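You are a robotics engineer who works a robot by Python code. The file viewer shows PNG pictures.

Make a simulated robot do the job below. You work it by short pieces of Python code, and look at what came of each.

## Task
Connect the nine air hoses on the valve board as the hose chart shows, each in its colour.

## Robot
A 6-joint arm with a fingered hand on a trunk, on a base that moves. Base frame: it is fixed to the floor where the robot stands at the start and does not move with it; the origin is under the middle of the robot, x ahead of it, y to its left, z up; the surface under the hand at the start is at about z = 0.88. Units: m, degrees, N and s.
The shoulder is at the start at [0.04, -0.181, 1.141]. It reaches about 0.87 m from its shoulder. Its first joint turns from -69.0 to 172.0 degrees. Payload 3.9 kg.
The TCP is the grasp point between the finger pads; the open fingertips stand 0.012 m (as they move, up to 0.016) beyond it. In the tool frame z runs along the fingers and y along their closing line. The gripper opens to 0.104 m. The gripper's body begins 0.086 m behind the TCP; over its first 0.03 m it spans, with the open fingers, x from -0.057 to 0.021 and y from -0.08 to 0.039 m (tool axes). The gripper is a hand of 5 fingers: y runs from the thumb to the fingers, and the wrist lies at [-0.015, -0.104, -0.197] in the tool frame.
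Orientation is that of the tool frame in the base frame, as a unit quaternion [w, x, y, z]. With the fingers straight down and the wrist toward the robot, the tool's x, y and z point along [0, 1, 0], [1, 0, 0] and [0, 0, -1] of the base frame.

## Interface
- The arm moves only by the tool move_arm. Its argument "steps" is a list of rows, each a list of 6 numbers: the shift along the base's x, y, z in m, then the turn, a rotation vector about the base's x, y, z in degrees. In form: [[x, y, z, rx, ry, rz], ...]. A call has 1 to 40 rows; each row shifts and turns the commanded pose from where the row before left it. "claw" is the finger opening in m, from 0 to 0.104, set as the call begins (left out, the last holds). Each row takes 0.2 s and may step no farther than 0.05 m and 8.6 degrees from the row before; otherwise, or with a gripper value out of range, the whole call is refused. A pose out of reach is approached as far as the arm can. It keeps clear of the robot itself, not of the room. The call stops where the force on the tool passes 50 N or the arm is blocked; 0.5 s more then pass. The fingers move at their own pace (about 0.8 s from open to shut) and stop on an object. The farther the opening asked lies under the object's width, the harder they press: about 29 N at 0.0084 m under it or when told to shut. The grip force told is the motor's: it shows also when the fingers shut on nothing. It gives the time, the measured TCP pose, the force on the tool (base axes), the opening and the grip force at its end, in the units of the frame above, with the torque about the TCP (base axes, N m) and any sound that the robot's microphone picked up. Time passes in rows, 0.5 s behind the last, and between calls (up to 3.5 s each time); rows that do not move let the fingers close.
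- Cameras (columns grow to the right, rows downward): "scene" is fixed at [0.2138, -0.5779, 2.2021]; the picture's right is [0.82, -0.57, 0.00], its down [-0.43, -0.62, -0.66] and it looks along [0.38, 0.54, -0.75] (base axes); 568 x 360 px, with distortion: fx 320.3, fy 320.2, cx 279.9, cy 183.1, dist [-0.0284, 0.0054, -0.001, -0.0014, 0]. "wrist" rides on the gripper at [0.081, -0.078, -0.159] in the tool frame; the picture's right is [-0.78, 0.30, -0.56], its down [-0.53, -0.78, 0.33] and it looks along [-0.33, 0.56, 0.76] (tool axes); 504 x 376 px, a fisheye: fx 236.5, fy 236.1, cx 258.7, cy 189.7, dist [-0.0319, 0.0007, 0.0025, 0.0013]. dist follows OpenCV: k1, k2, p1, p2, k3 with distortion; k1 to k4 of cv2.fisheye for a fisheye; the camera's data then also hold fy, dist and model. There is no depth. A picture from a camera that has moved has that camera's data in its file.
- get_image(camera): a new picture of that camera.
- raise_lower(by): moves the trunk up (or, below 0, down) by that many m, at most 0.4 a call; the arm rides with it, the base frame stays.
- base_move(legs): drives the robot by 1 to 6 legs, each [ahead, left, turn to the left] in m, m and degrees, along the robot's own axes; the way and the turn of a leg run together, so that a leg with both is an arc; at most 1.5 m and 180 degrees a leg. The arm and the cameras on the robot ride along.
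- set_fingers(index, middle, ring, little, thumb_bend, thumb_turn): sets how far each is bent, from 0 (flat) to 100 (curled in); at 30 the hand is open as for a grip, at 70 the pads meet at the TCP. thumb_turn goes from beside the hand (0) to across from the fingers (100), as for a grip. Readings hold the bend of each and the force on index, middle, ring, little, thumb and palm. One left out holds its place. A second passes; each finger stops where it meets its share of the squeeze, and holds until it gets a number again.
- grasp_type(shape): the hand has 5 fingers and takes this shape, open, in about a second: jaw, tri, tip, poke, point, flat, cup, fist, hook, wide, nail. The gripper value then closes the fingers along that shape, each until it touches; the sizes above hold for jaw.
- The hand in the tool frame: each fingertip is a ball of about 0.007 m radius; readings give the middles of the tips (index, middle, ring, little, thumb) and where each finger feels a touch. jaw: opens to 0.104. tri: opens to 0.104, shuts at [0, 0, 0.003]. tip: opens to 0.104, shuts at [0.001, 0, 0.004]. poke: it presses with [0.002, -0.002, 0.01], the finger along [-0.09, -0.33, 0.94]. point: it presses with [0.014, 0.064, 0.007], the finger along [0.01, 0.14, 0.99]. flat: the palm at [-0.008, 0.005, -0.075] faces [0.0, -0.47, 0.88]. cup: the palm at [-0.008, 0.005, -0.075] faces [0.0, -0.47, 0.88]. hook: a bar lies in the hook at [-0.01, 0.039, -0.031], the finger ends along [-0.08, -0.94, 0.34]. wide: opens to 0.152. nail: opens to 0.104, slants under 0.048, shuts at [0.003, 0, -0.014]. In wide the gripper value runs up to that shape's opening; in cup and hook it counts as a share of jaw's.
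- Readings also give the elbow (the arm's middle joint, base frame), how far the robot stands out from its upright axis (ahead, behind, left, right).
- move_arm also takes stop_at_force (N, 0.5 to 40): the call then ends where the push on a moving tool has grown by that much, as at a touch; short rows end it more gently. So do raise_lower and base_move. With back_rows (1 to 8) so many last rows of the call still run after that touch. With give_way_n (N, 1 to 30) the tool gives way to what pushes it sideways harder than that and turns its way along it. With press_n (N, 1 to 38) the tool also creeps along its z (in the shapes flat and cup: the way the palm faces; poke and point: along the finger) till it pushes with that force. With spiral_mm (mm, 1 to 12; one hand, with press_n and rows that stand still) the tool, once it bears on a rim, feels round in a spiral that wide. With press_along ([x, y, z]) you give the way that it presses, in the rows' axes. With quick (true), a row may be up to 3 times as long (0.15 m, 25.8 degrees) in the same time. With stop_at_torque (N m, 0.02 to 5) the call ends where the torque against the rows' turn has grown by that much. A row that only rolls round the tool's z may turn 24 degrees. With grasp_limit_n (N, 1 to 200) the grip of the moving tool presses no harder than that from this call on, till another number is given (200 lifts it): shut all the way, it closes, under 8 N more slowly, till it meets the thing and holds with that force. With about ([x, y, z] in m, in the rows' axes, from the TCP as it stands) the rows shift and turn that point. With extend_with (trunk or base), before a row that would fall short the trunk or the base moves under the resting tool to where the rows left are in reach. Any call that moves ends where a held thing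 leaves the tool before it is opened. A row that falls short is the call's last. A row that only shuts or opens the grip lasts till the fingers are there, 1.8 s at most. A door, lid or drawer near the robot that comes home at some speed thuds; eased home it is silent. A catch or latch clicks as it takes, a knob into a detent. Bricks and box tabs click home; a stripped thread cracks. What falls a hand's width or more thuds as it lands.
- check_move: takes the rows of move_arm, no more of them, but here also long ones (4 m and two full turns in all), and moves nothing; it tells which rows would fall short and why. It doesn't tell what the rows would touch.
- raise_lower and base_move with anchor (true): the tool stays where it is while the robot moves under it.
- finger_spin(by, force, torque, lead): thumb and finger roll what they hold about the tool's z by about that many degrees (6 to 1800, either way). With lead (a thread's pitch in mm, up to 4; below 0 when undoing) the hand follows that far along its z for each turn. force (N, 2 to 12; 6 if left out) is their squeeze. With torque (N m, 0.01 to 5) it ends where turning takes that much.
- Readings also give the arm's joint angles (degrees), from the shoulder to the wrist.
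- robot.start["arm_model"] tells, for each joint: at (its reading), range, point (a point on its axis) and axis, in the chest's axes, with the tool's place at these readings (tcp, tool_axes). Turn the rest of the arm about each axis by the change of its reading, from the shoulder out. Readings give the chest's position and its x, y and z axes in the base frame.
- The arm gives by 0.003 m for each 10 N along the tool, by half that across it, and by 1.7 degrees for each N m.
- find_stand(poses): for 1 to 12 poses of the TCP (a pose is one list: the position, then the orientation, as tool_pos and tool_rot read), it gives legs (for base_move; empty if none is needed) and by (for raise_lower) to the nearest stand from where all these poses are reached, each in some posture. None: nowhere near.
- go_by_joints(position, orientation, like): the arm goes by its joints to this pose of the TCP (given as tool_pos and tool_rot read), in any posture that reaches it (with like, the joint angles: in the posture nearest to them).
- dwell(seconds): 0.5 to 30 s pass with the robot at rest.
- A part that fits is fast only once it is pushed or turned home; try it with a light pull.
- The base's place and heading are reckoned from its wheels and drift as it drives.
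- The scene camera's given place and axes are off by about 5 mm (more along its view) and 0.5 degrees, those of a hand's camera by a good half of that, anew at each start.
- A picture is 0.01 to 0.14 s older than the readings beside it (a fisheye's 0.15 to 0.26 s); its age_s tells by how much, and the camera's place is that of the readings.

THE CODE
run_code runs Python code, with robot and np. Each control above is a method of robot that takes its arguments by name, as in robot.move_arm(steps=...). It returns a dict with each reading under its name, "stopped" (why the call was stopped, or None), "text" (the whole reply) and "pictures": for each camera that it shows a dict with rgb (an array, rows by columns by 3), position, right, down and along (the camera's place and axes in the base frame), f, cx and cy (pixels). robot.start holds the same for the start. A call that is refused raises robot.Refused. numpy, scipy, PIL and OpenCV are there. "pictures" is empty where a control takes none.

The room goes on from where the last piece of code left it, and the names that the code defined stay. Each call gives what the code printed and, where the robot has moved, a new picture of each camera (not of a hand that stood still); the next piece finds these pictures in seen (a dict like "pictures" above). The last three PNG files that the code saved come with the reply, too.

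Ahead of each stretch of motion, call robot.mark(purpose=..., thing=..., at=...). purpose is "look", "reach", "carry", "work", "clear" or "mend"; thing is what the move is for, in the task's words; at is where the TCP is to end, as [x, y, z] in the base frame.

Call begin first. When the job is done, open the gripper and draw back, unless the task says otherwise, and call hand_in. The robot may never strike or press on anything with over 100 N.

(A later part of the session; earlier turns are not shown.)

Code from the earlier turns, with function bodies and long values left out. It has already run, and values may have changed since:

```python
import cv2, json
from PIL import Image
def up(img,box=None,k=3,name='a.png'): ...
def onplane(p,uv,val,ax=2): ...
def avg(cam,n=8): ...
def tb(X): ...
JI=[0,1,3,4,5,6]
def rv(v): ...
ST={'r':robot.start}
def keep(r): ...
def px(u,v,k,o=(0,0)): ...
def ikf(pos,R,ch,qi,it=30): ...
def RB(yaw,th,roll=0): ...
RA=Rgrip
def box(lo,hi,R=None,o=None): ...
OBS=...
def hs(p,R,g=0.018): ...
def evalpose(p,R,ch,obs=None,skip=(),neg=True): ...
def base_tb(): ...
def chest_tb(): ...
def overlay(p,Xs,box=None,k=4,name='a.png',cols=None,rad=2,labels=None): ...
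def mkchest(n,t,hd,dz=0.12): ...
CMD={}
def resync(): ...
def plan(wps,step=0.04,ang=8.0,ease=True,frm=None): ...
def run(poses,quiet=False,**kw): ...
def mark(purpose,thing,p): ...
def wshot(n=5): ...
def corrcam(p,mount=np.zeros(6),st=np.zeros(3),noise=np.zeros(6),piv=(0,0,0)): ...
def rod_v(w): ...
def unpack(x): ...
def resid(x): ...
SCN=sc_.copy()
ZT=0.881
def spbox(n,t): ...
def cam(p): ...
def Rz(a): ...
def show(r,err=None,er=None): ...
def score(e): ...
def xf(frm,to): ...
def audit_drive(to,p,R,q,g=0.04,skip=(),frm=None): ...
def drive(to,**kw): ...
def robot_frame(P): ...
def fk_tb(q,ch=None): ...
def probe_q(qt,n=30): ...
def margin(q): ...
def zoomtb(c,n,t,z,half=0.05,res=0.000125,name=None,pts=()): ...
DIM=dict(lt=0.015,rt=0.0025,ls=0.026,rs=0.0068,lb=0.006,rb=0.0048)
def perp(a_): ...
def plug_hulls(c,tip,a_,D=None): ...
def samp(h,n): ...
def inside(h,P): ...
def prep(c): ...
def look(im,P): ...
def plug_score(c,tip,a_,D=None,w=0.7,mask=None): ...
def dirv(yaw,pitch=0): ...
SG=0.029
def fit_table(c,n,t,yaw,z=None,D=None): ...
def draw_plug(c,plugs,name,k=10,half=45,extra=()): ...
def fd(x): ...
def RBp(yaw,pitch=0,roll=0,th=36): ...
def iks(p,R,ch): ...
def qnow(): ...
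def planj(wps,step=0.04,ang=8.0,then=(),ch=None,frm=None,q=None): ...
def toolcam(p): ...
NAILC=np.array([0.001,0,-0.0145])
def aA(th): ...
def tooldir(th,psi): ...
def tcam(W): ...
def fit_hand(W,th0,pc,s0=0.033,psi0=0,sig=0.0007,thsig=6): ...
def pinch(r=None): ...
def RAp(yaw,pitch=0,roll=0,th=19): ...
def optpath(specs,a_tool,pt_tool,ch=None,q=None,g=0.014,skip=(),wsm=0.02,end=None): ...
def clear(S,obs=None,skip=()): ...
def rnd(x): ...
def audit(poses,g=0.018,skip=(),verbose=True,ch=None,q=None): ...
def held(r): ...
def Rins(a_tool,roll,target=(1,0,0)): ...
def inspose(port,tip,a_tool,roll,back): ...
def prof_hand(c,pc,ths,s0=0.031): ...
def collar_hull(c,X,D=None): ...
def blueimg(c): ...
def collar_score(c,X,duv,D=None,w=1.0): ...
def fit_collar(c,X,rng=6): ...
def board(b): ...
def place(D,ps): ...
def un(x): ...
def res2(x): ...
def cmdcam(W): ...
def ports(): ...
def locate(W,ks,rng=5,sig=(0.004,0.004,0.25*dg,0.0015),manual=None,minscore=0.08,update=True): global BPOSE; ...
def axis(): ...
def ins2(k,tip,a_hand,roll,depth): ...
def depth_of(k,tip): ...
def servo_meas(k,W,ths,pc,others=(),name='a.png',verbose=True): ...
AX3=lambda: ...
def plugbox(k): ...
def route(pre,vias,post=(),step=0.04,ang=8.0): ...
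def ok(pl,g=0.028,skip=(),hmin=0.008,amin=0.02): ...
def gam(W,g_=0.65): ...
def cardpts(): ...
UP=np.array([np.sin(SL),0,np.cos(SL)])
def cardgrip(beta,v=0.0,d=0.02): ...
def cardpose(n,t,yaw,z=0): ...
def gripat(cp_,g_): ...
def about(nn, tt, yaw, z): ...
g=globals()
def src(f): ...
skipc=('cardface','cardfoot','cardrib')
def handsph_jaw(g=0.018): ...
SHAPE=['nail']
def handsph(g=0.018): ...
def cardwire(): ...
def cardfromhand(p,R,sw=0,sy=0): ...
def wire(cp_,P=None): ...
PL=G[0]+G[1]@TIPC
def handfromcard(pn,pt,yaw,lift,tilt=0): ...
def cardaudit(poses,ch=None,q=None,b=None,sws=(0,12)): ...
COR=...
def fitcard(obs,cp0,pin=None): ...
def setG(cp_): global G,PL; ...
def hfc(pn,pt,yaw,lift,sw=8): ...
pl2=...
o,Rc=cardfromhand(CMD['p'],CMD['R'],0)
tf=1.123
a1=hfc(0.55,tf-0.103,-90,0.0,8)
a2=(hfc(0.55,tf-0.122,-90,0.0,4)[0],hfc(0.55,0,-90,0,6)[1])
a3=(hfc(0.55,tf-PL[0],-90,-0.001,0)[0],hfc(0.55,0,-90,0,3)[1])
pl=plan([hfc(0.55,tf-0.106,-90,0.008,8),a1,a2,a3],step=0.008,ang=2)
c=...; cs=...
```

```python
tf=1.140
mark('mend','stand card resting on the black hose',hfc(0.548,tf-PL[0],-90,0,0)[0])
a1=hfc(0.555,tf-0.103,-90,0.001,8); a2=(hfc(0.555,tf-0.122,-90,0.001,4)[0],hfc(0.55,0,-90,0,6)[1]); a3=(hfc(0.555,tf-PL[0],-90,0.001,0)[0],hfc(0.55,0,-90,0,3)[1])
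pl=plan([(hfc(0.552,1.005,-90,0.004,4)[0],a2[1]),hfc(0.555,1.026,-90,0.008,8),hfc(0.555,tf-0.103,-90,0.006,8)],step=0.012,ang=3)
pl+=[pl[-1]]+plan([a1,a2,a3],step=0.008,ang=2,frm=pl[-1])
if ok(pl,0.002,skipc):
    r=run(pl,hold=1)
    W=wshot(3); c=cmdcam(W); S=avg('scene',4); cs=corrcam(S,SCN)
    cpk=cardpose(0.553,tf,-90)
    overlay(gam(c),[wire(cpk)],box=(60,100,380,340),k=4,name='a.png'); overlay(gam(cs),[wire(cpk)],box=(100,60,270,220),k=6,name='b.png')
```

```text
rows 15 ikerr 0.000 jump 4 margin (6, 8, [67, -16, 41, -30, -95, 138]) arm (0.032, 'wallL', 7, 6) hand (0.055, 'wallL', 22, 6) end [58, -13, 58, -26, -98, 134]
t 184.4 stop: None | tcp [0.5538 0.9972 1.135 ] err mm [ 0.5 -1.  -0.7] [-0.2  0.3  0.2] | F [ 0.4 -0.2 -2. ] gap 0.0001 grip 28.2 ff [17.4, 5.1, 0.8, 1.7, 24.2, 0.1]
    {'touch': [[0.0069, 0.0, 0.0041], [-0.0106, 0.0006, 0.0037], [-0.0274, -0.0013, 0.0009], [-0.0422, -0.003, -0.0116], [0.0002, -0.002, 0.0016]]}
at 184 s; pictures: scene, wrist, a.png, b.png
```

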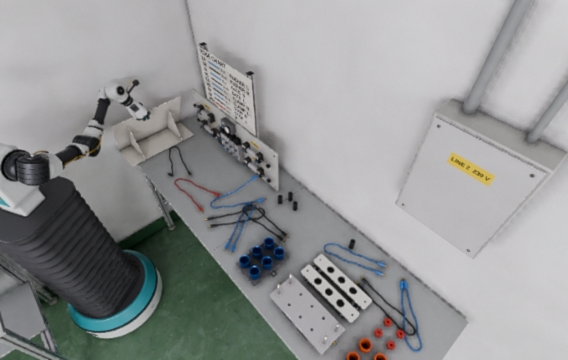

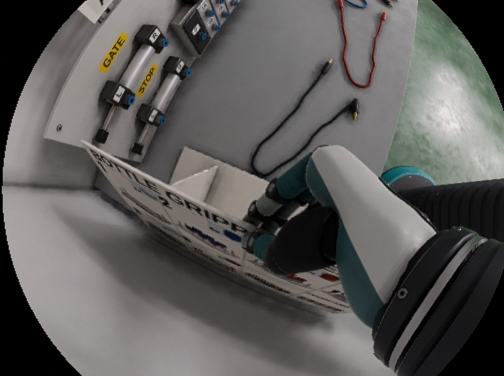

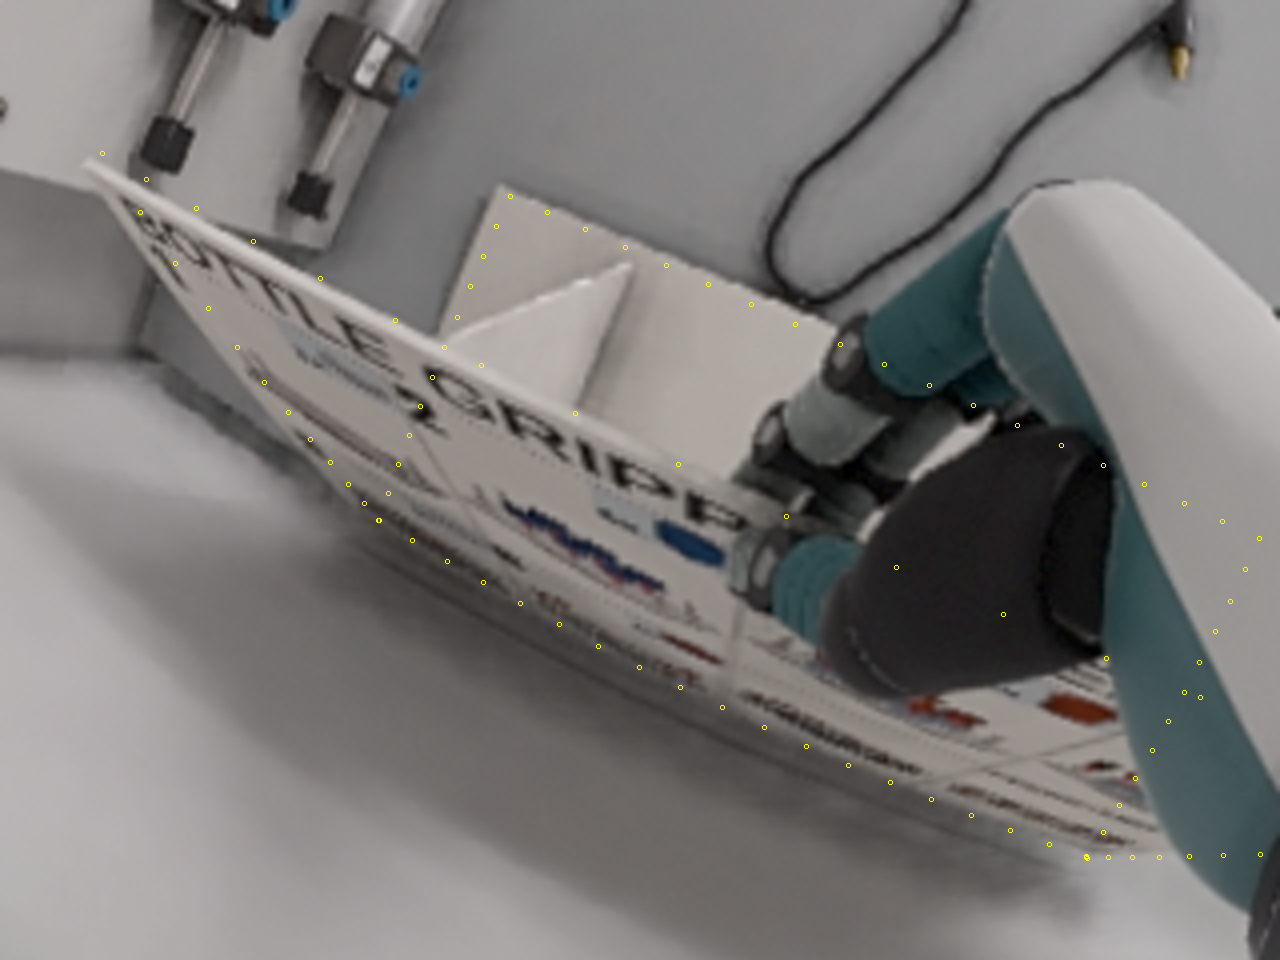

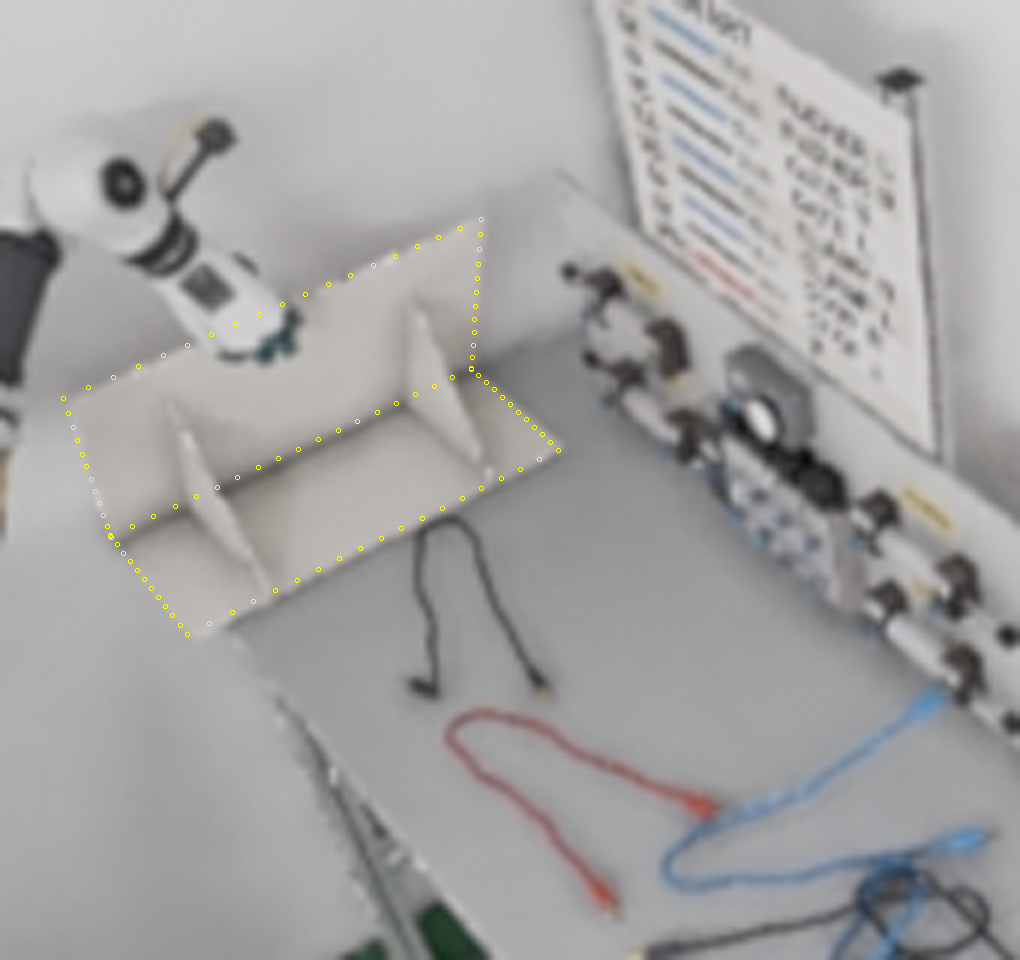

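```python
cpk=cardpose(0.556,1.138,-90)
mark('clear','stand card parked by the wall',CMD['p']+Rz(-90)@UP*0.05)
r=run([(CMD['p']+[0,-0.001,-0.0015],CMD['R'])],quiet=True)
r=run([],hold=1,claw=0.035)
def cardboxes(n,t,yaw):
    R=rv([0,0,yaw]);o=[n,t,ZT]
    return {'cardface':box([0,-0.207,0],[0.004,0.207,0.304],R@rv([0,29,0]),o),'cardfoot':box([0,-0.207,0],[0.187,0.207,0.004],R,o),
            'cardrib':box([0.05,-0.112,0],[0.175,-0.102,0.1],R,o),'cardrib2':box([0.05,0.102,0],[0.175,0.112,0.1],R,o)}
OBS.update(cardboxes(0.556,1.138,-90)); skipc=('cardface','cardfoot','cardrib','cardrib2')
W=wshot(5); c=cmdcam(W); up(gam(W)['rgb'],k=2,name='a.png')
X,yw,sc=fit_table(c,0.567,0.675,-100); print(X,yw,sc); draw_plug(c,[(X+dirv(yw)*SG,dirv(yw))],'b.png',half=25,k=16)
def pickpose(X,yw,opt,th,s=0.031,h=0.0):
    R=RB(yw,th) if opt=='B' else RA(yw,th,0)
    pc_=np.array(X)+dirv(yw)*(SG-s)+[0,0,h]
    return pc_-R@NAILC,R
SHAPE[0]='nail'
for dz in (0.04,0.12,0.2):
    ch=mkchest(*base_tb(),dz)
    print(dz,[(th,h,score(evalpose(*pickpose(X,yw,'B',th,h=h),ch))) for th in (35,45) for h in (0,0.06)])
```

```text
t 186.3 stop: None | tcp [0.5539 0.9975 1.1312] err mm [ 0.5  0.6 -2.4] [-0.1  0.1  0.1] | F [-0.1  0.1  0.8] gap 0.0355 grip 0.1 ff [0.0, 0.1, 0.0, 0.0, 0.1, 0.1]
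    {'mean force': [-0.07, -0.21, -0.29]}
[0.57132862 0.6729066  0.888     ] -96.20484171518349 1557.139390476973
0.04 [(35, 0, 25), (35, 0.06, 18), (45, 0, 26), (45, 0.06, 21)]
0.12 [(35, 0, 25), (35, 0.06, 27), (45, 0, 24), (45, 0.06, 25)]
0.2 [(35, 0, 14), (35, 0.06, 24), (45, 0, -3), (45, 0.06, 19)]
at 186 s; pictures: scene, wrist, a.png, b.png
```

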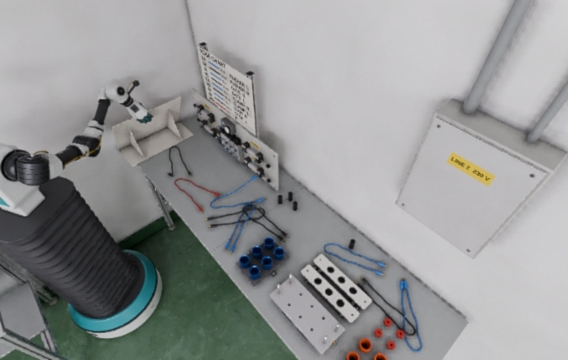

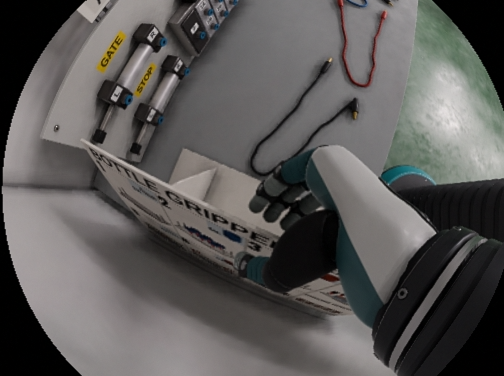

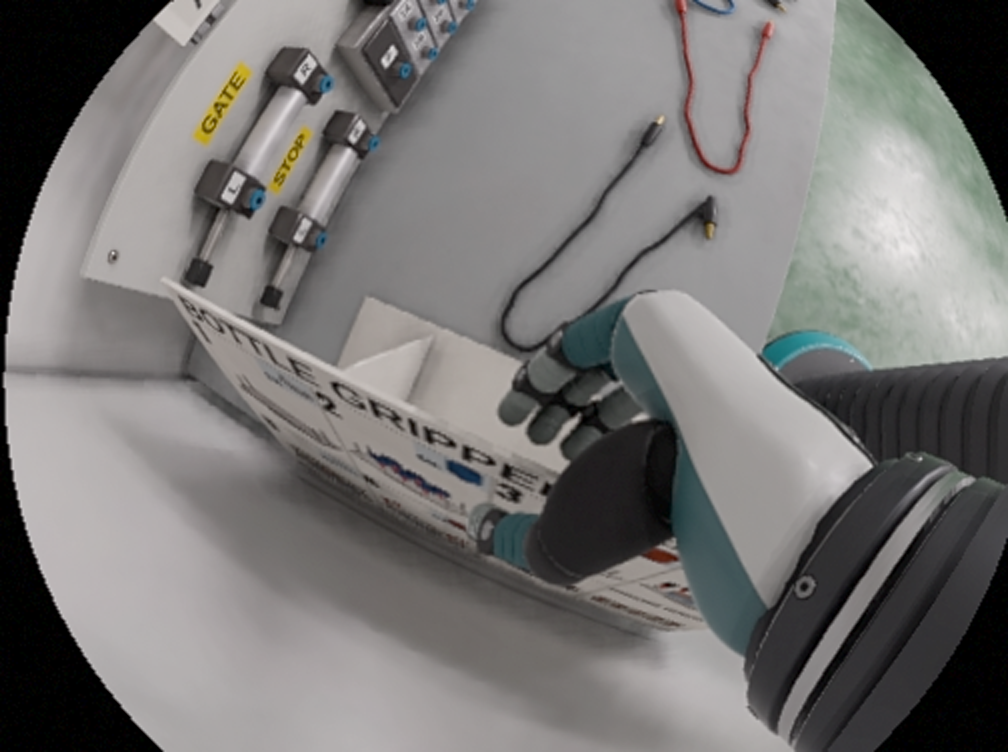

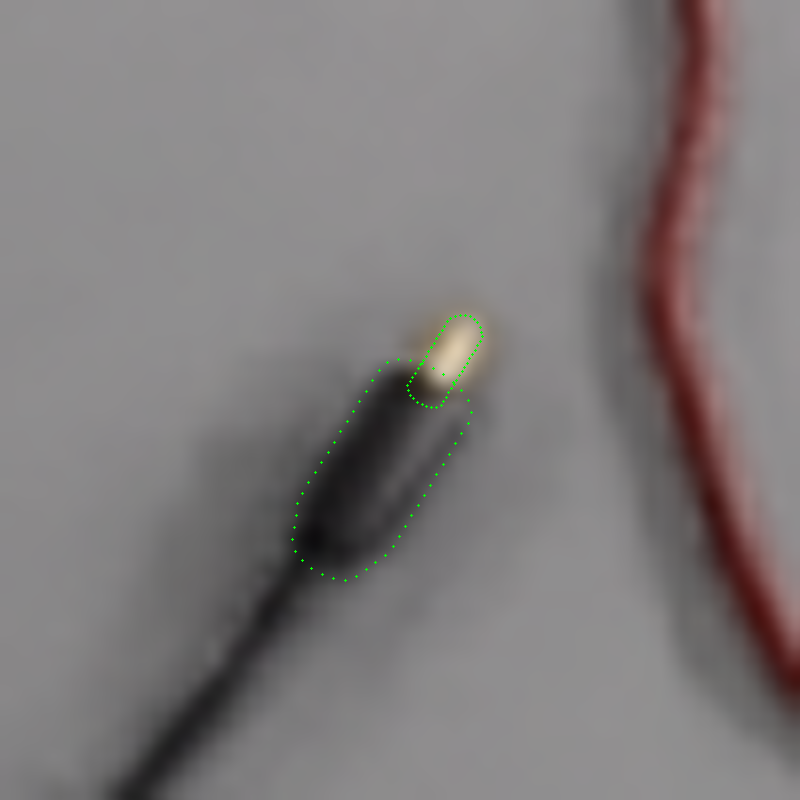

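```python
def fineobs(done=(),target=None):
    O={k:v for k,v in OBS.items() if k not in('valves','reg','cylR','cylL') and not k.startswith('plug')}
    Pp=ports()
    for k,X_ in Pp.items():
        if k!=target: O['fit '+k]=box(X_-[0,0.0065,0.0065],X_+[0.016,0.0065,0.0065])
        if k in done:
            O['plug '+k]=box(X_-[0.033,0.007,0.007],X_+[0,0.007,0.007]); O['hose '+k]=box(X_-[0.07,0.003,0.012],X_+[-0.033,0.003,0.003])
        if k[0] in 'CPSG' and len(k)>1: O['cap '+k]=box(X_+[0.015,-0.016,-0.012],X_+[0.05,0.016,0.042])
    n0=Pp['2B'][0]
    O['valves']=box([n0+0.015,0.532,0.92],[0.86,0.76,1.075]); O['reg']=box([n0+0.015,0.585,1.08],[0.86,0.685,1.135]); O['gauge']=box([n0+0.002,0.595,1.095],[0.86,0.635,1.135])
    for k in ('CLAMP','PUSHER','STOP','GATE'):
        a_,b_=Pp[k+' L'],Pp[k+' R']; O['tube '+k]=box([a_[0]+0.02,b_[1],a_[2]+0.002],[0.86,a_[1],a_[2]+0.03])
    return O
def adir(opt,th,psi=0):
    a_=tooldir(th,psi)
    if opt=='B': a_=a_*[-1,1,1]
    return a_
def inscl(k,opt,th,roll,done,depth=-0.014):
    p,R=ins2(k,NAILC,adir(opt,th),roll,depth); return clear(hs(p,R,0.014),fineobs(done,k))
Brow=['1B','2B','3B','4B']; ALL=list(ports())
for opt,ths in (('B',(35,42)),('A',(22,))):
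  for th in ths:
    print(opt,th)
    for k,done in (('1B',[]),('2B',['1B']),('2B',['3B']),('2B',['1B','3B']),('2A',Brow),('2A',Brow+['1A']),('2A',Brow+['3A']),('2A',Brow+['1A','3A']),('P',Brow),('P',Brow+['1A']),('AIR',[]),('STOP L',[]),('GATE L',['STOP L']),('STOP R',['P','1B']),('GATE R',['STOP R']),('PUSHER R',['CLAMP R']),('PUSHER L',['CLAMP L']),('CLAMP L',['4B'])):
        print('  %-9s'%k,'%-26s'%str([d for d in done if d not in Brow or len(done)<4]),' '.join('%4d'%(inscl(k,opt,th,ro,done)[0]*1000) for ro in range(-60,61,10)))
```

```text
B 35
  1B        []                           -8   -6  -10   -4   -2   -6   -8   -6   -6   -4   -4   -1   -9
  2B        ['1B']                      -13   -9  -10  -10   -9   -6   -8   -6   -6   -4   -4   -1   -9
  2B        ['3B']                       -4   -4    0   -3   -9   -6   -8  -10  -10   -6   -6   -7   -9
  2B        ['1B', '3B']                -13   -9  -10  -10   -9   -6   -8  -10  -10   -6   -6   -7   -9
  2A        []                           -4   -4    0    3    3    3    2    2    2    2    2    2    2
  2A        ['1A']                      -13   -9  -10  -10   -9   -4    0    1    2    2    2    2    2
  2A        ['3A']                       -4   -4    0    3    3   -1   -8  -10  -10   -6   -6   -7   -5
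  2A        ['1A', '3A']                -13   -9  -10  -10   -9   -4   -8  -10  -10   -6   -6   -7   -5
  P         []                            4    6    8    7    7    4    3    3    2   -3   -4   -6  -14
  P         ['1A']                        4    6    5    0   -3   -4   -7  -14  -10   -7   -4   -6  -14
  AIR       []                           11    8    7    7    7    9    9    7    0   -3   -6   -6   -6
  STOP L    []                          -53  -32   -7    8    7    7    7    7    6    8    9   10   -5
  GATE L    ['STOP L']                  -31  -14    0    8    7    7    7    7    6    8    9   10   10
  STOP R    ['P', '1B']                   7    6    6    8    7    7    7    7    3   -8  -15  -17  -37
  GATE R    ['STOP R']                    7    6    6    8    7    7    7    7    6    8    9   10   11
  PUSHER R  ['CLAMP R']                   7    6    6    8    7    7    7    7    6    8    9   10   11
  PUSHER L  ['CLAMP L']                   0    0    2    8    7    7    7    7    6    8    9   10   10
  CLAMP L   ['4B']                       -6    0    2    6    7    7    7    7    6    8    9   10   -5
B 42
  1B        []                           -2   -3   -5    0    1   -2   -2   -3   -3   -2    0   -1  -11
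  2B        ['1B']                      -15   -8   -9  -12   -9   -5   -2   -3   -3   -2    0   -1  -11
  2B        ['3B']                        0    0    0   -3   -5   -2   -9  -10   -9   -6   -7   -8  -11
  2B        ['1B', '3B']                -15   -8   -9  -12   -9   -5   -9  -10   -9   -6   -7   -8  -11
  2A        []                            0    0    3    7    8    9    9    9    9    9    9    9    8
  2A        ['1A']                      -15   -8   -9  -12   -9   -5    0    1    4    9    9    9    8
  2A        ['3A']                        0    0    3    7    4   -2   -9  -10   -9   -6   -7   -8   -6
  2A        ['1A', '3A']                -15   -8   -9  -12   -9   -5   -9  -10   -9   -6   -7   -8   -6
  P         []                           10   11   14   12   10   10   10    8    2   -3   -4   -3  -12
  P         ['1A']                       10   10    4    0   -3   -3   -9  -15  -11   -7   -6   -7  -12
  AIR       []                           13   11   10   10    9    9    9    9    4    1    0    0    0
  STOP L    []                          -40  -20    4   14   13   13   13   13   12   14   15    7  -11
  GATE L    ['STOP L']                  -32  -13    0    9   13   13   13   13   12   14   15   15   15
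  STOP R    ['P', '1B']                  13   13   13   14   13   13   13   11    1   -7  -12  -15  -24
  GATE R    ['STOP R']                   13   13   13   14   13   13   13   13   12   14   15   15   15
  PUSHER R  ['CLAMP R']                  13   13   13   14   13   13   13   13   12   14   15   15   15
  PUSHER L  ['CLAMP L']                   7    7    8   14   13   13   13   13   12   14   15   15   15
  CLAMP L   ['4B']                       -1    7    8   10   13   13   13   13   12   14   15    7  -11
A 22
  1B        []                           -9   -1   10   -9  -13  -13    9    9    0  -14  -19  -27  -14
  2B        ['1B']                      -12  -12   -7  -18  -10  -10   -8   -9  -14  -27  -26   -3   -2
  2B        ['3B']                      -12  -12   -3  -18   -4   -2    0   -9  -14  -27  -26   -3   -2
  2B        ['1B', '3B']                -12  -12   -7  -18  -10  -10   -8   -9  -14  -27  -26   -3   -2
  2A        []                            1  -15  -14  -12    9    9    9    9   10   10   10    9   11
  2A        ['1A']                       -4  -15  -14  -12  -10  -10   -8   -1    4   10   10    9   11
  2A        ['3A']                        1  -15  -14  -12    4    1    0   -3   -5  -12  -11   -3   -2
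  2A        ['1A', '3A']                 -4  -15  -14  -12  -10  -10   -8   -3   -5  -12  -11   -3   -2
  P         []                          -14    2  -14   -9    0    9   10   10    7    5   -8  -14  -27
  P         ['1A']                      -14    2  -14   -9    0   -6  -11  -11   -3   -7  -13  -14  -27
  AIR       []                            4   10    9    9    9    9    9    9   10   11   12   14   15
  STOP L    []                          -46  -31  -21  -17  -19  -27  -41  -48  -24    4   19    3  -13
  GATE L    ['STOP L']                  -34  -28  -21  -20  -23  -29  -27   -8   11   21   21   21   21
  STOP R    ['P', '1B']                  -8   -8   -5    6  -10  -13    1   19   15    6   -1   -6   -3
  GATE R    ['STOP R']                  -18  -33  -43  -47  -23    9   21   21   21   21   21   21   21
  PUSHER R  ['CLAMP R']                 -16   -2   15   15   20   19   19   18   21   21   21   21   21
  PUSHER L  ['CLAMP L']                 -14  -25  -14   -3   21   21   20   20   19   19   19   21   21
  CLAMP L   ['4B']                      -22  -16  -14  -15  -15  -15    4   15   14   14   14    3  -13
at 186 s; pictures: none, as the robot has not moved
```

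```python
def stands(poses,ns,ts,hs_,dzs=(0.12,),top=6,skip=(),neg=True):
    res=[]
    for dz in dzs:
      for n_ in ns:
        for t_ in ts:
          for hd in hs_:
            ch=mkchest(n_,t_,hd,dz); sc=[]
            for p,R in poses:
                s_=score(evalpose(p,R,ch,skip=skip,neg=neg)); sc.append(s_)
                if s_<-5: break
            if len(sc)==len(poses): res.append((min(sc),sc,(n_,t_,hd,dz)))
    res.sort(key=lambda x:-x[0])
    for x in res[:top]: print(x)
    return res
pk=pickpose(X,yw,'B',42)
i1=ins2('1B',NAILC,adir('B',46),-18,-0.014); i0=ins2('1B',NAILC,adir('B',42),-18,-0.06)
for dz in (0.04,0.12): 
    ch=mkchest(*base_tb(),dz); print(dz,[ (score(e),None if e is None else e[0][JI].round().tolist()) for e in [evalpose(*x,ch) for x in (pk,i0,i1)]])
_=stands([pk,i0,i1],(-0.12,-0.06,0,0.06),(0.65,0.72,0.8),(0,15,30),dzs=(0.06,0.12))
```

```text
0.04 [(26, [39.0, 10.0, 71.0, -43.0, -89.0, 13.0]), (-99, None), (-99, None)]
0.12 [(24, [36.0, 9.0, 55.0, -45.0, -77.0, 24.0]), (-99, None), (-99, None)]
(15, [15, 37, 43], (0, 0.8, 30, 0.06))
(14, [20, 40, 14], (-0.06, 0.8, 30, 0.06))
(13, [13, 45, 39], (0, 0.8, 30, 0.12))
(9, [13, 37, 9], (-0.06, 0.72, 30, 0.06))
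(6, [6, 37, 41], (0.06, 0.8, 30, 0.06))
(5, [5, 35, 43], (0, 0.72, 30, 0.06))
at 186 s; pictures: none, as the robot has not moved
```

```python
STK=(-0.03,0.795,30.)
TH_B=42
pk=pickpose(X,yw,'B',TH_B)
hov=(pk[0]+dirv(yw)*0.035+[0,0,0.085],pk[1])
pre=xf(STK,base_tb())(hov[0]+[0,0,0.11],hov[1])
SHAPE[0]='jaw'
pu=CMD['p']+Rz(-90)@UP*0.04
pl=route([(pu,CMD['R'])],[(np.array([0.53,0.92,1.20]),Rz(12)@rv([0,-8,0])@CMD['R']),pre])
good=ok(pl,0.035,hmin=0.004); print([x[0].round(3).tolist() for x in pl])
audit(pl[3:],0.035,q=ikf(*pl[3],chest_tb(),qnow(),60)[0])
audit_drive(STK,*pre,ST['qend'])
```

```text
rows 19 ikerr 0.000 jump 13 margin (7, 3, [48, -7, 90, -22, -108, 108]) arm (0.093, 'wallL', 7, 0) hand (0.012, 'cardface', 0, 0) end [23, 12, 97, -41, -100, 4]
[[0.554, 0.987, 1.154], [0.549, 0.963, 1.185], [0.536, 0.936, 1.205], [0.528, 0.913, 1.192], [0.524, 0.896, 1.167], [0.518, 0.877, 1.145], [0.513, 0.859, 1.126], [0.507, 0.839, 1.108], [0.502, 0.819, 1.093], [0.497, 0.799, 1.08], [0.493, 0.778, 1.07], [0.489, 0.757, 1.063], [0.485, 0.736, 1.058], [0.483, 0.715, 1.055], [0.481, 0.694, 1.055], [0.48, 0.674, 1.057], [0.48, 0.655, 1.062], [0.48, 0.637, 1.069], [0.48, 0.629, 1.073]]
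rows 16 ikerr 0.000 jump 7 margin (7, 0, [48, -7, 90, -22, -108, 108]) arm (0.139, 'cardface', 7, 7) hand (0.068, 'cardface', 12, 1) end [23, 12, 97, -41, -100, 4]
drive [ 0.085 -0.033 -1.4  ] arm (0.16028834766455075, 'cardface', 7, np.float64(1.0)) hand (0.15048731301422585, 'cardface', 23, np.float64(1.0)) max n -0.030
at 186 s; pictures: scene, wrist
```

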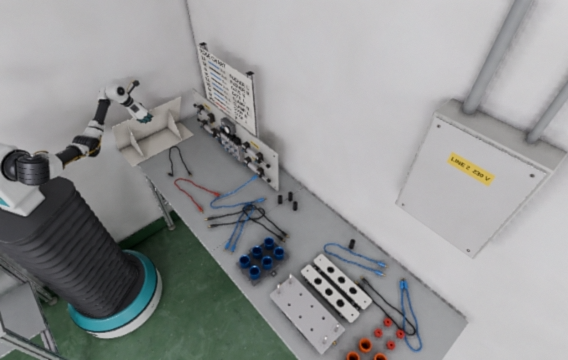

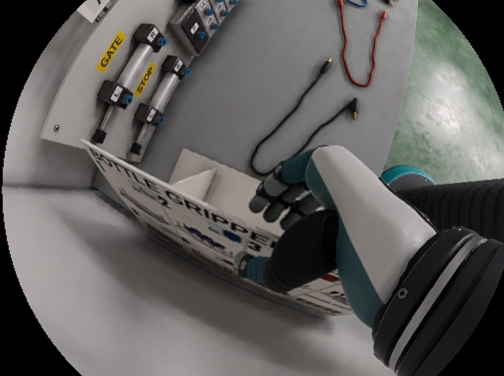

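```python
mark('reach','black hose, first plug',pk[0])
r=run(pl)
if not r['stopped']:
    r=drive(STK)
    r=keep(robot.raise_lower(by=-0.11)); resync(); show(r)
    r=keep(robot.grasp_type(shape='nail')); SHAPE[0]='nail'; resync()
    W=wshot(5); c=cmdcam(W); up(gam(W)['rgb'],k=2,name='a.png')
    X1,yw1,sc=fit_table(c,X[0],X[1],yw); print(X1,yw1,sc); draw_plug(c,[(X1+dirv(yw1)*SG,dirv(yw1))],'b.png',half=40,k=10)
```

```text
t 190.4 stop: None | tcp [0.4803 0.6292 1.0734] err mm [ 0.2 -0.3  0.5] [0.2 0.2 0.1] | F [-1.3  0.3 -0.5] gap 0.0356 grip 0.1 ff [0.1, 0.0, 0.0, 0.1, 0.1, 0.0]
t 192.3 stop: None | tcp [0.5655 0.6307 1.0722] err mm None None | F [-0.3 -0.4  0.8] gap 0.0356 grip 0.0 ff [0.0, 0.0, 0.0, 0.0, 0.1, 0.0]
base [-0.0303  0.7984 30.    ]
t 194.3 stop: None | tcp [0.5652 0.6312 0.9633] err mm None None | F [-0.5  0.5 -0.7] gap 0.0356 grip 0.0 ff [0.1, 0.0, 0.1, 0.1, 0.0, 0.0]
[0.57017335 0.67359185 0.888     ] -96.73357362762462 4060.123316405846
at 197 s; pictures: scene, wrist, a.png, b.png
```

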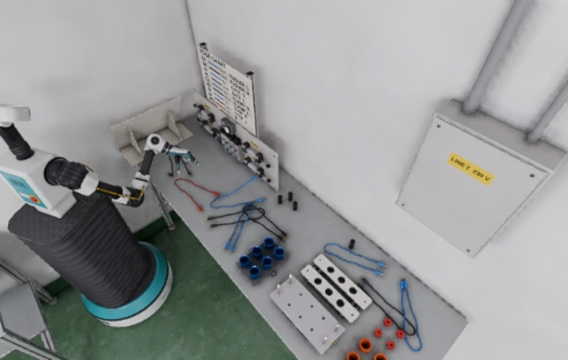

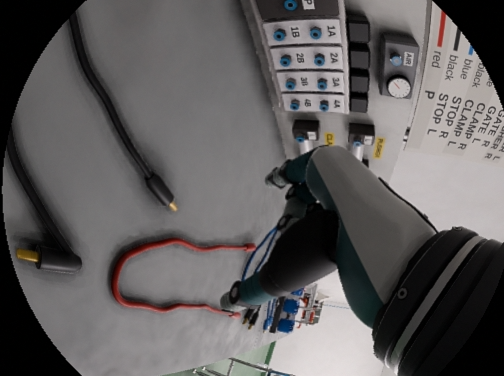

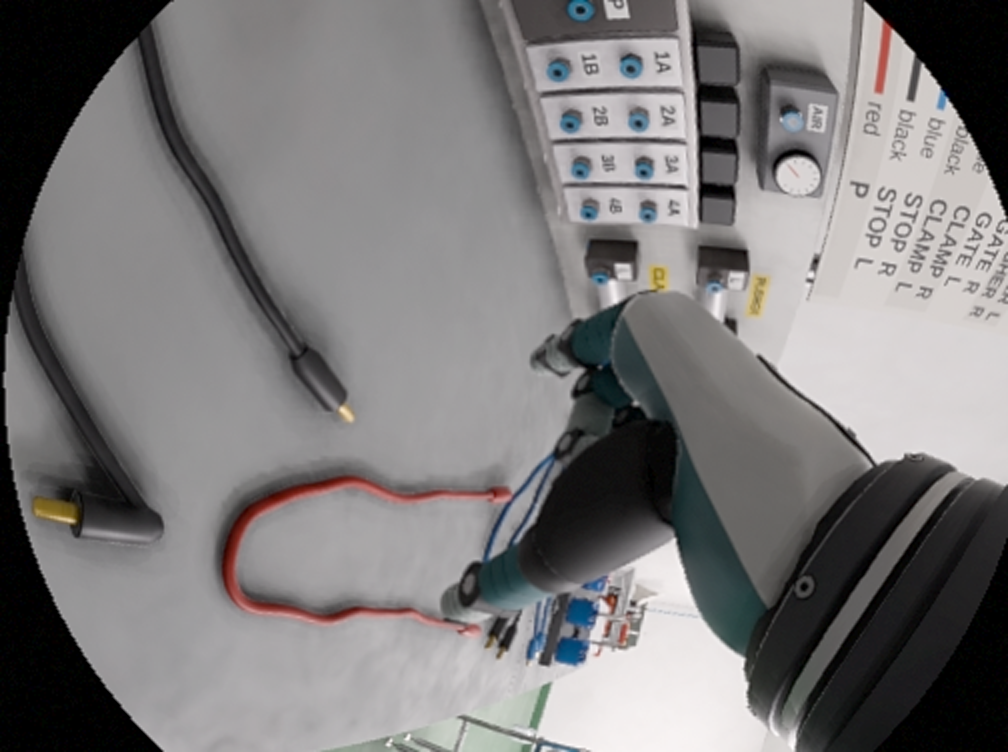

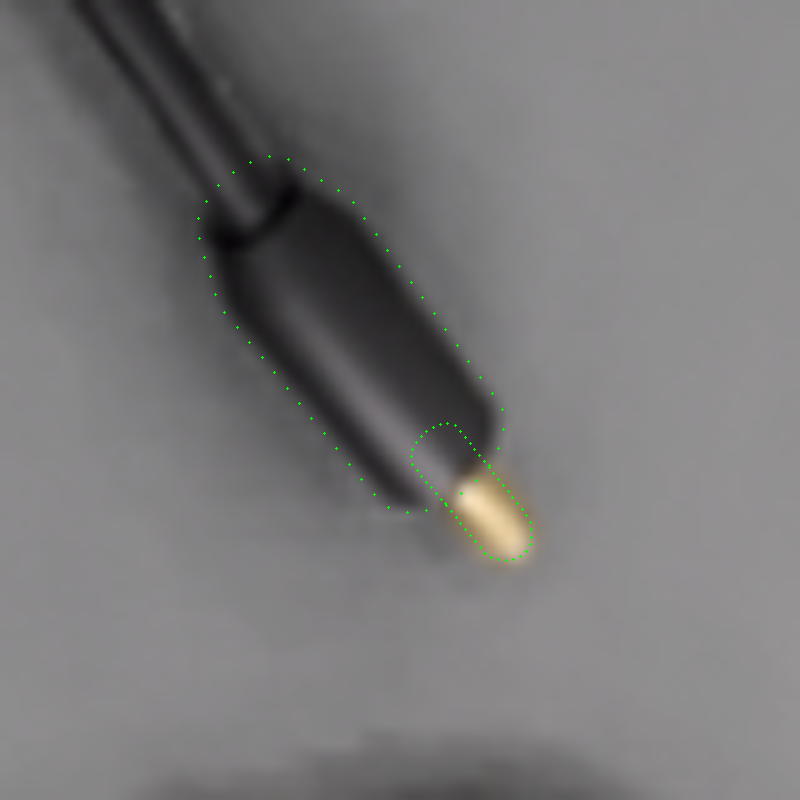

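```python
W32=W
_=locate(W,['1A','1B','2A','2B','3A','3B','4A','4B','P','CLAMP L','PUSHER L'])
def grab(pk,thing,pre=(),open_=0.025,skip=('table',),go=True):
    p,R=pk
    pl=plan(list(pre)+[(p+[0,0,0.025],R),(p+[0,0,0.006],R)],step=0.025,ang=7)
    if not ok(pl,0.03,skip=skip,hmin=0.003) or not go: return None
    r=run(pl,claw=open_)
    if r['stopped']: return r
    r=run([],hold=7,press_n=3,press_along=[0,0,-1]); print('pinch z',(CMD['p']+CMD['R']@NAILC)[2].round(4))
    return r
pk=pickpose(X1,yw1,'B',TH_B)
r=grab(pk,'x')
W=wshot(4); c=cmdcam(W); draw_plug(c,[(X1+dirv(yw1)*SG,dirv(yw1))],'a.png',half=60,k=8)
```

```text
board [ 8.125e-01  6.459e-01  7.153e-01 -3.000e-04] shift mm [-0.6 -0.6  0.4] res px {'1A': 0.1, '1B': 0.1, '2A': 0.1, '2B': 0.1, '3A': 0.2, '3B': 0.0, '4A': 0.0, '4B': 0.0, 'CLAMP L': 0.3, 'PUSHER L': 0.0}
rows 5 ikerr 0.000 jump 3 margin (15, 0, [24, 10, 97, -43, -100, 4]) arm (0.099, 'cardrib', 7, 4) hand (0.099, 'cardfoot', 20, 4) end [21, 5, 88, -47, -91, 13]
t 201.6 stop: None | tcp [0.5686 0.6645 0.8826] err mm [-0.6 -0.7 -1.3] [-0.  -0.1 -0. ] | F [ 0.7 -0.2  0.2] gap 0.0246 grip 0.1 ff [0.0, 0.1, 0.0, 0.0, 0.1, 0.0]
t 203.4 stop: None | tcp [0.5705 0.6641 0.8786] err mm [ 1.5 -0.9 -4.9] [ 0.1 -0.3 -0.1] | F [-0.3 -0.9  2.9] gap 0.0251 grip 0.0 ff [2.0, 0.0, 0.1, 0.1, 1.5, 0.1]
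    {'mean force': [-0.38, -0.16, 1.32], 'touch': [[0.0067, 0.015, -0.0065], None, None, None, [0.008, -0.0145, -0.0081]]}
pinch z 0.8887
at 203 s; pictures: scene, wrist, a.png
```

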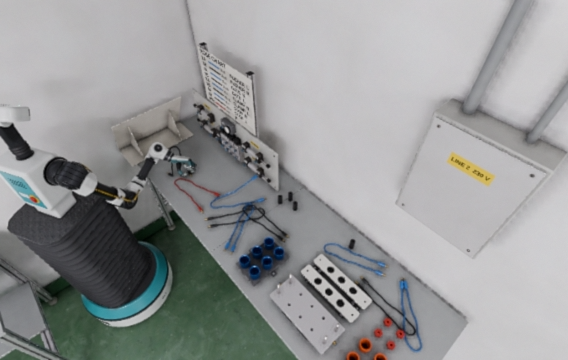

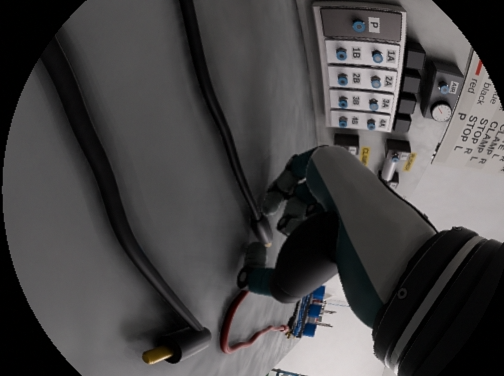

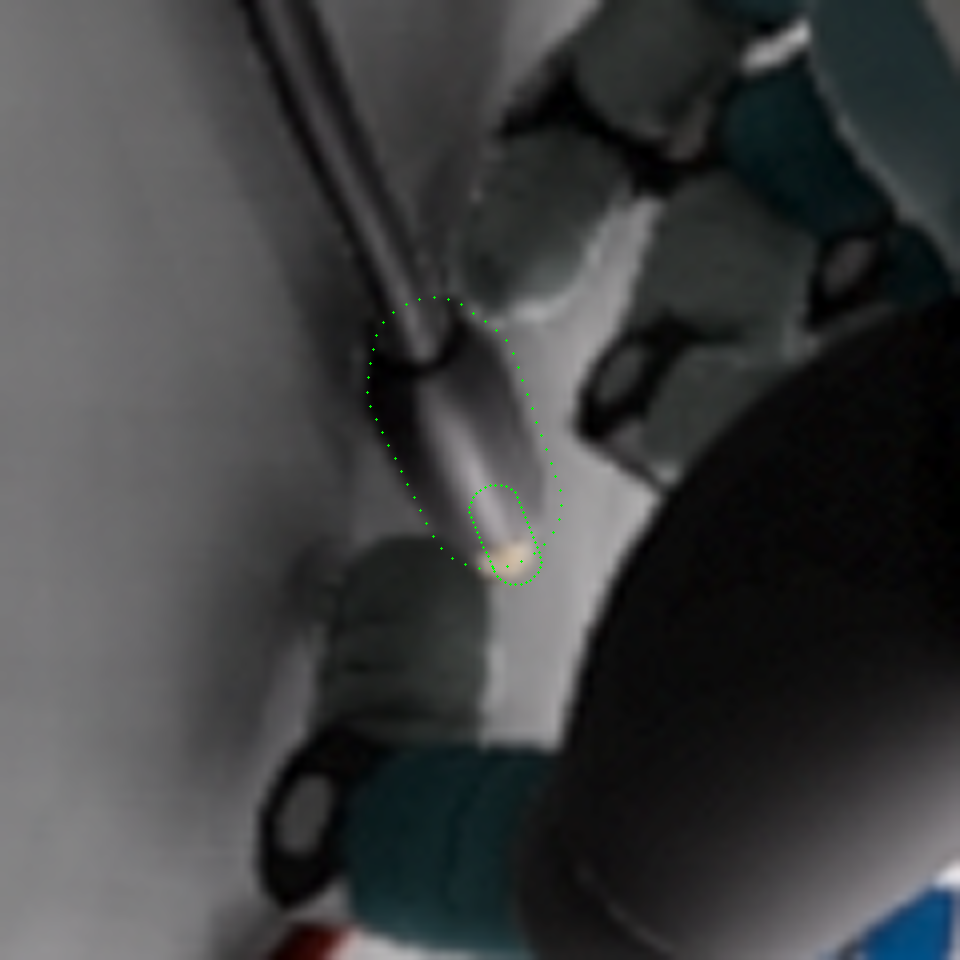

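```python
r=run([],hold=4,claw=0,grasp_limit_n=8,press_n=3,press_along=[0,0,-1])
W33=W=wshot(6); c=tcam(W); 
pm,Rm=CMD['p'],CMD['R']; tip0=Rm.T@(X1+dirv(yw1)*SG-pm); a0=Rm.T@dirv(yw1); print((tip0*1e3).round(1),a0.round(3),pinch().round(4))
draw_plug(c,[(tip0,a0)],'a.png',half=45,k=10)
```

```text
t 204.8 stop: None | tcp [0.571  0.6635 0.8799] err mm [ 0.4 -0.7  1.3] [-0.1 -0.1  0. ] | F [ 1.4 -0.2  3.4] gap 0.0109 grip 7.3 ff [4.6, 0.1, 0.0, 0.0, 1.0, 0.1]
    {'mean force': [1.07, 0.01, 3.48], 'touch': [[0.0067, 0.0011, -0.009], None, None, None, [0.0022, -0.0126, -0.0151]]}
[-19.6  -1.9   6.7] [-0.744  0.001  0.668] [ 0.0044 -0.0058 -0.012 ]
at 205 s; pictures: scene, wrist, a.png
```

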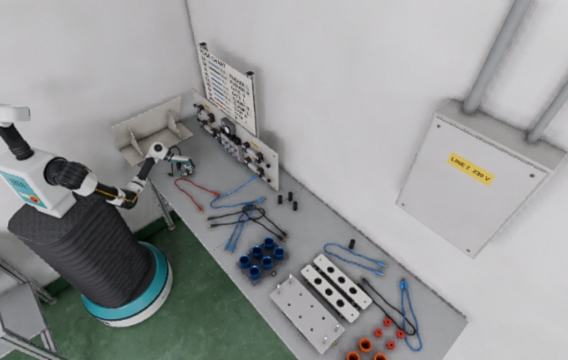

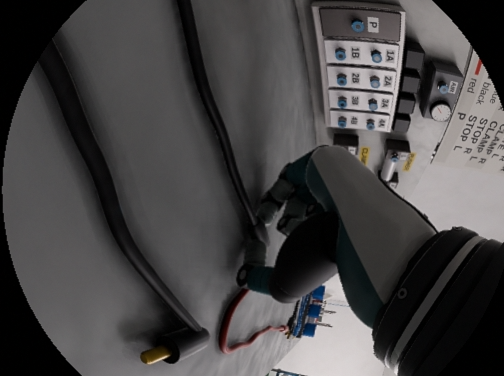

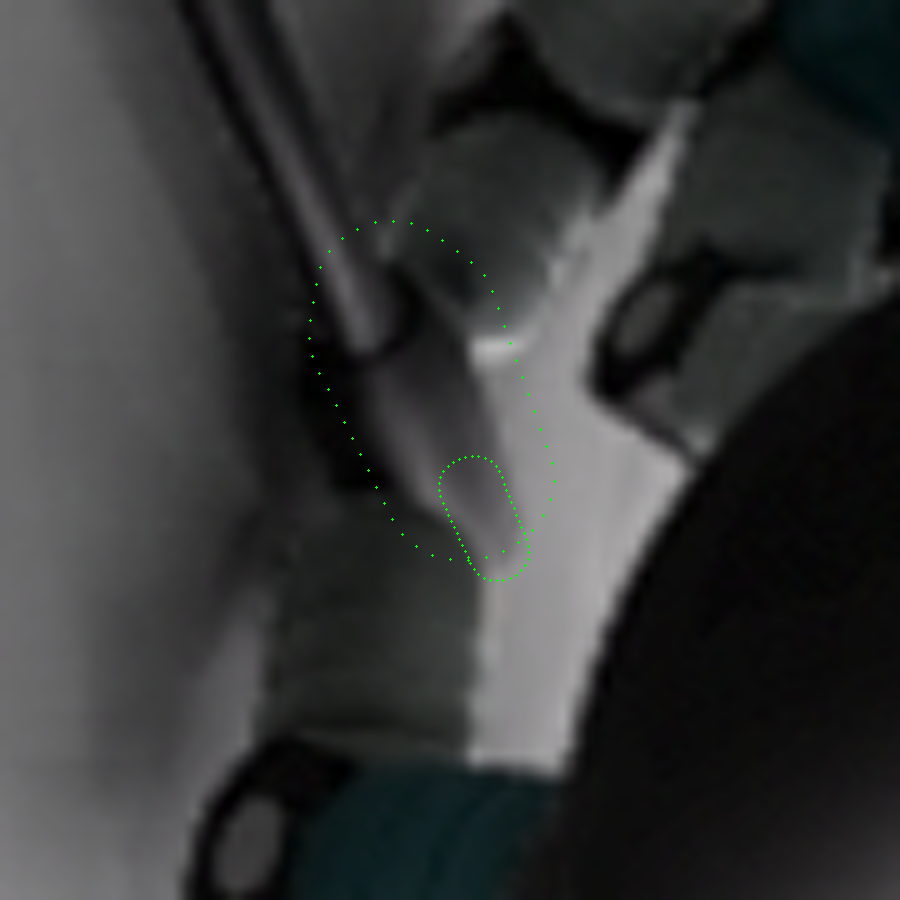

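```python
mark('carry','black hose, first plug to port 1B',ins2('1B',NAILC,adir('B',42),-18,-0.035)[0])
r=run(plan([(CMD['p']+[0,0,0.02],CMD['R'])],step=0.007,ease=False),hold=1,grasp_limit_n=12)
W34=W=wshot(6); c=tcam(W); print(r['fingertips'])
pc=pinch(); draw_plug(c,[(NAILC+[0,pc[1],0]+adir('B',42)*0.031,adir('B',42))],'a.png',half=45,k=10)
```

```text
t 206.0 stop: None | tcp [0.5697 0.6639 0.8977] err mm [-1.3  0.4 -2.2] [ 0.   0.2 -0.1] | F [ 0.6  0.3 -0.9] gap 0.0101 grip 5.5 ff [4.0, 0.1, 0.0, 0.1, 3.9, 0.1]
    {'touch': [[0.0025, 0.0017, -0.0128], None, None, None, [0.0011, -0.0106, -0.013]]}
[[0.0043, 0.0068, -0.0143], [-0.0089, -0.003, -0.0563], [-0.0245, -0.0069, -0.0631], [-0.038, -0.0054, -0.0688], [0.003, -0.0169, -0.0148]]
at 206 s; pictures: scene, wrist, a.png
```

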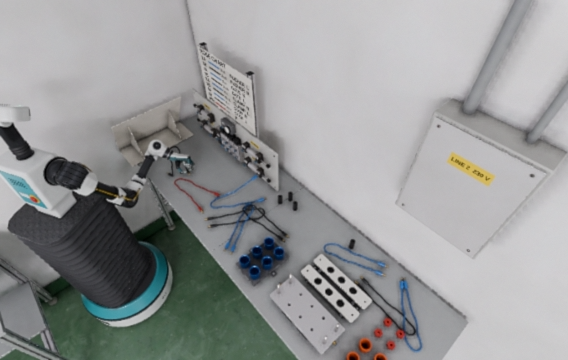

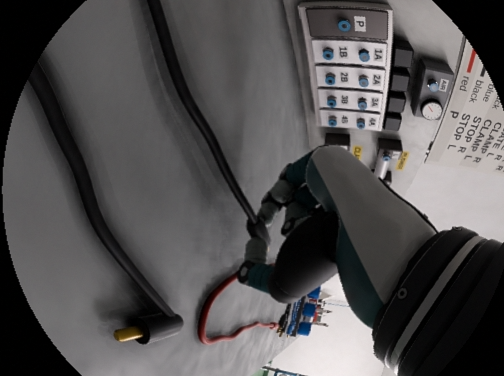

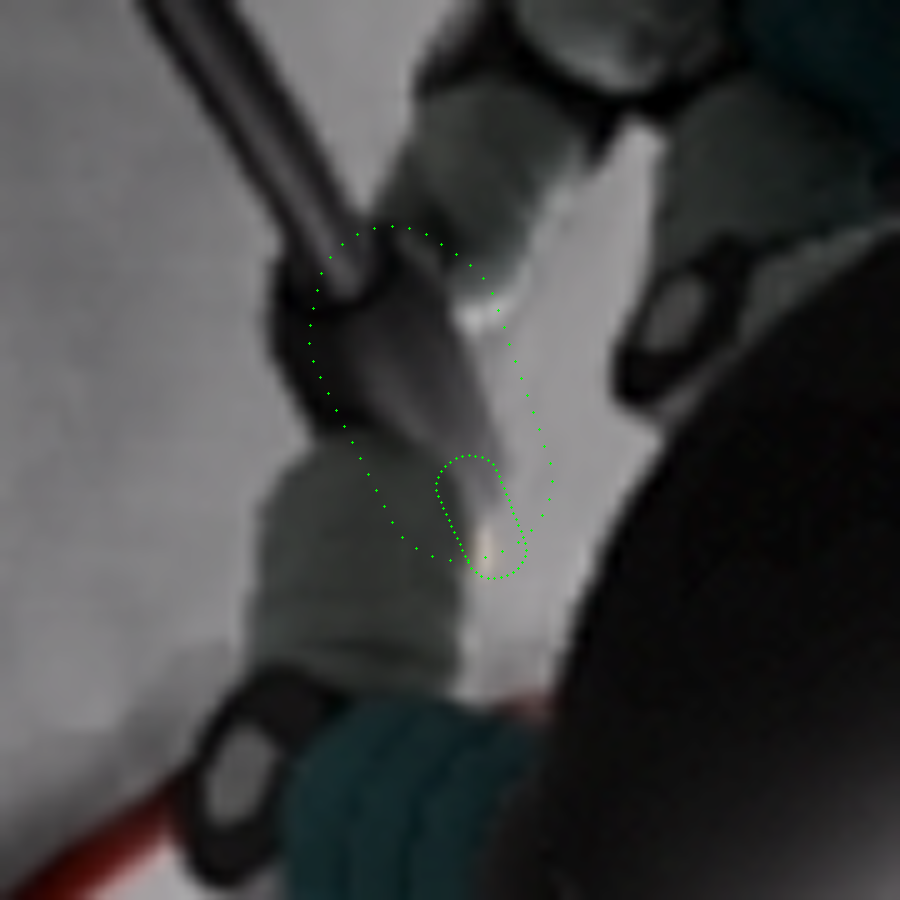

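```python
Rl=RBp(-95,8,0,TH_B); pl=plan([(CMD['p']+[0,0.008,0.035],Rl)],step=0.015,ang=4)
r=run(pl,hold=1,claw=0,grasp_limit_n=15)
W35=W=wshot(8); c=tcam(W); print(r['fingertips'])
def crop(W,name,box=(215,185,305,275),k=10,g_=0.5):
    im=(255*(W['rgb'][box[1]:box[3],box[0]:box[2]]/255.)**g_).astype(np.uint8); I=Image.fromarray(cv2.resize(im,None,fx=k,fy=k,interpolation=cv2.INTER_CUBIC))
    if name: I.save(name)
    return I
I=Image.new('RGB',(1440,720)); I.paste(crop(W34,None,k=8),(0,0)); I.paste(crop(W35,None,k=8),(720,0)); I.save('a.png')
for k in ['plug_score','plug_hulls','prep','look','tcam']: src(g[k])
print(DIM)
```

```text
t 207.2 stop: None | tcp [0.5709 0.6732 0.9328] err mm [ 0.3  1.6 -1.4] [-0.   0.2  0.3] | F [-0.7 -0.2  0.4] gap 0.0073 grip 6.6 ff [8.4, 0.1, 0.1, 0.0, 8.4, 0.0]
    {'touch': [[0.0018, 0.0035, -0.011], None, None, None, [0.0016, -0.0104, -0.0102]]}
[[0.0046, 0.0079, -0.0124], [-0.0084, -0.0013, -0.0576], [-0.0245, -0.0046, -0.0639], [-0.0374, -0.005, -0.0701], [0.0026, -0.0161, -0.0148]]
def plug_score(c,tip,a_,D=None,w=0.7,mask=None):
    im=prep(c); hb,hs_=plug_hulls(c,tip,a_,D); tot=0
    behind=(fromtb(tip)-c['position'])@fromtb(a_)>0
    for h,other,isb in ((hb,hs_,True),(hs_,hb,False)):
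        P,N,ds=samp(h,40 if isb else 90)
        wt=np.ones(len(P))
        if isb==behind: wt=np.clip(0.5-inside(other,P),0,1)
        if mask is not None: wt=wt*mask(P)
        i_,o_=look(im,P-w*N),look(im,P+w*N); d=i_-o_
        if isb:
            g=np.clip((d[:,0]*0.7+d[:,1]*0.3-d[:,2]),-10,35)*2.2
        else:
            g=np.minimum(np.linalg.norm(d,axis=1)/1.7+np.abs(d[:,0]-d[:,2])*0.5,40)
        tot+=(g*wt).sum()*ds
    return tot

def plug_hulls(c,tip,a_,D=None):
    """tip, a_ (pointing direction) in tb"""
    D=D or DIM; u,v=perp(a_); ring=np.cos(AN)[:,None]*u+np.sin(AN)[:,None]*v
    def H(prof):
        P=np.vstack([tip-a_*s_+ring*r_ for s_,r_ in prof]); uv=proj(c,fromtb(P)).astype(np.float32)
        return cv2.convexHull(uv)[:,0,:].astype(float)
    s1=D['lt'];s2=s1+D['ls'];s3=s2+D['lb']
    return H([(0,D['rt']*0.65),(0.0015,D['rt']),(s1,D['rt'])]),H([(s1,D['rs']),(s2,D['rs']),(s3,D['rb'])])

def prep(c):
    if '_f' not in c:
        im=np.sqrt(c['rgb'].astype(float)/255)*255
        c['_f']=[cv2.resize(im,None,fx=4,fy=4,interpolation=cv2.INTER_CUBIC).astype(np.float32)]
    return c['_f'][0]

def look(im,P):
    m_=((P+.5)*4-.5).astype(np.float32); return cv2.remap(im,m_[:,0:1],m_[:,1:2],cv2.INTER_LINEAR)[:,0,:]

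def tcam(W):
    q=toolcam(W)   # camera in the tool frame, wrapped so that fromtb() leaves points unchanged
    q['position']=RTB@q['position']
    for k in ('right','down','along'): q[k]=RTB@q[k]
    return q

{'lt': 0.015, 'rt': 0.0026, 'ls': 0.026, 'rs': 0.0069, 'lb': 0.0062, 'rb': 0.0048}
at 207 s; pictures: scene, wrist, a.png
```

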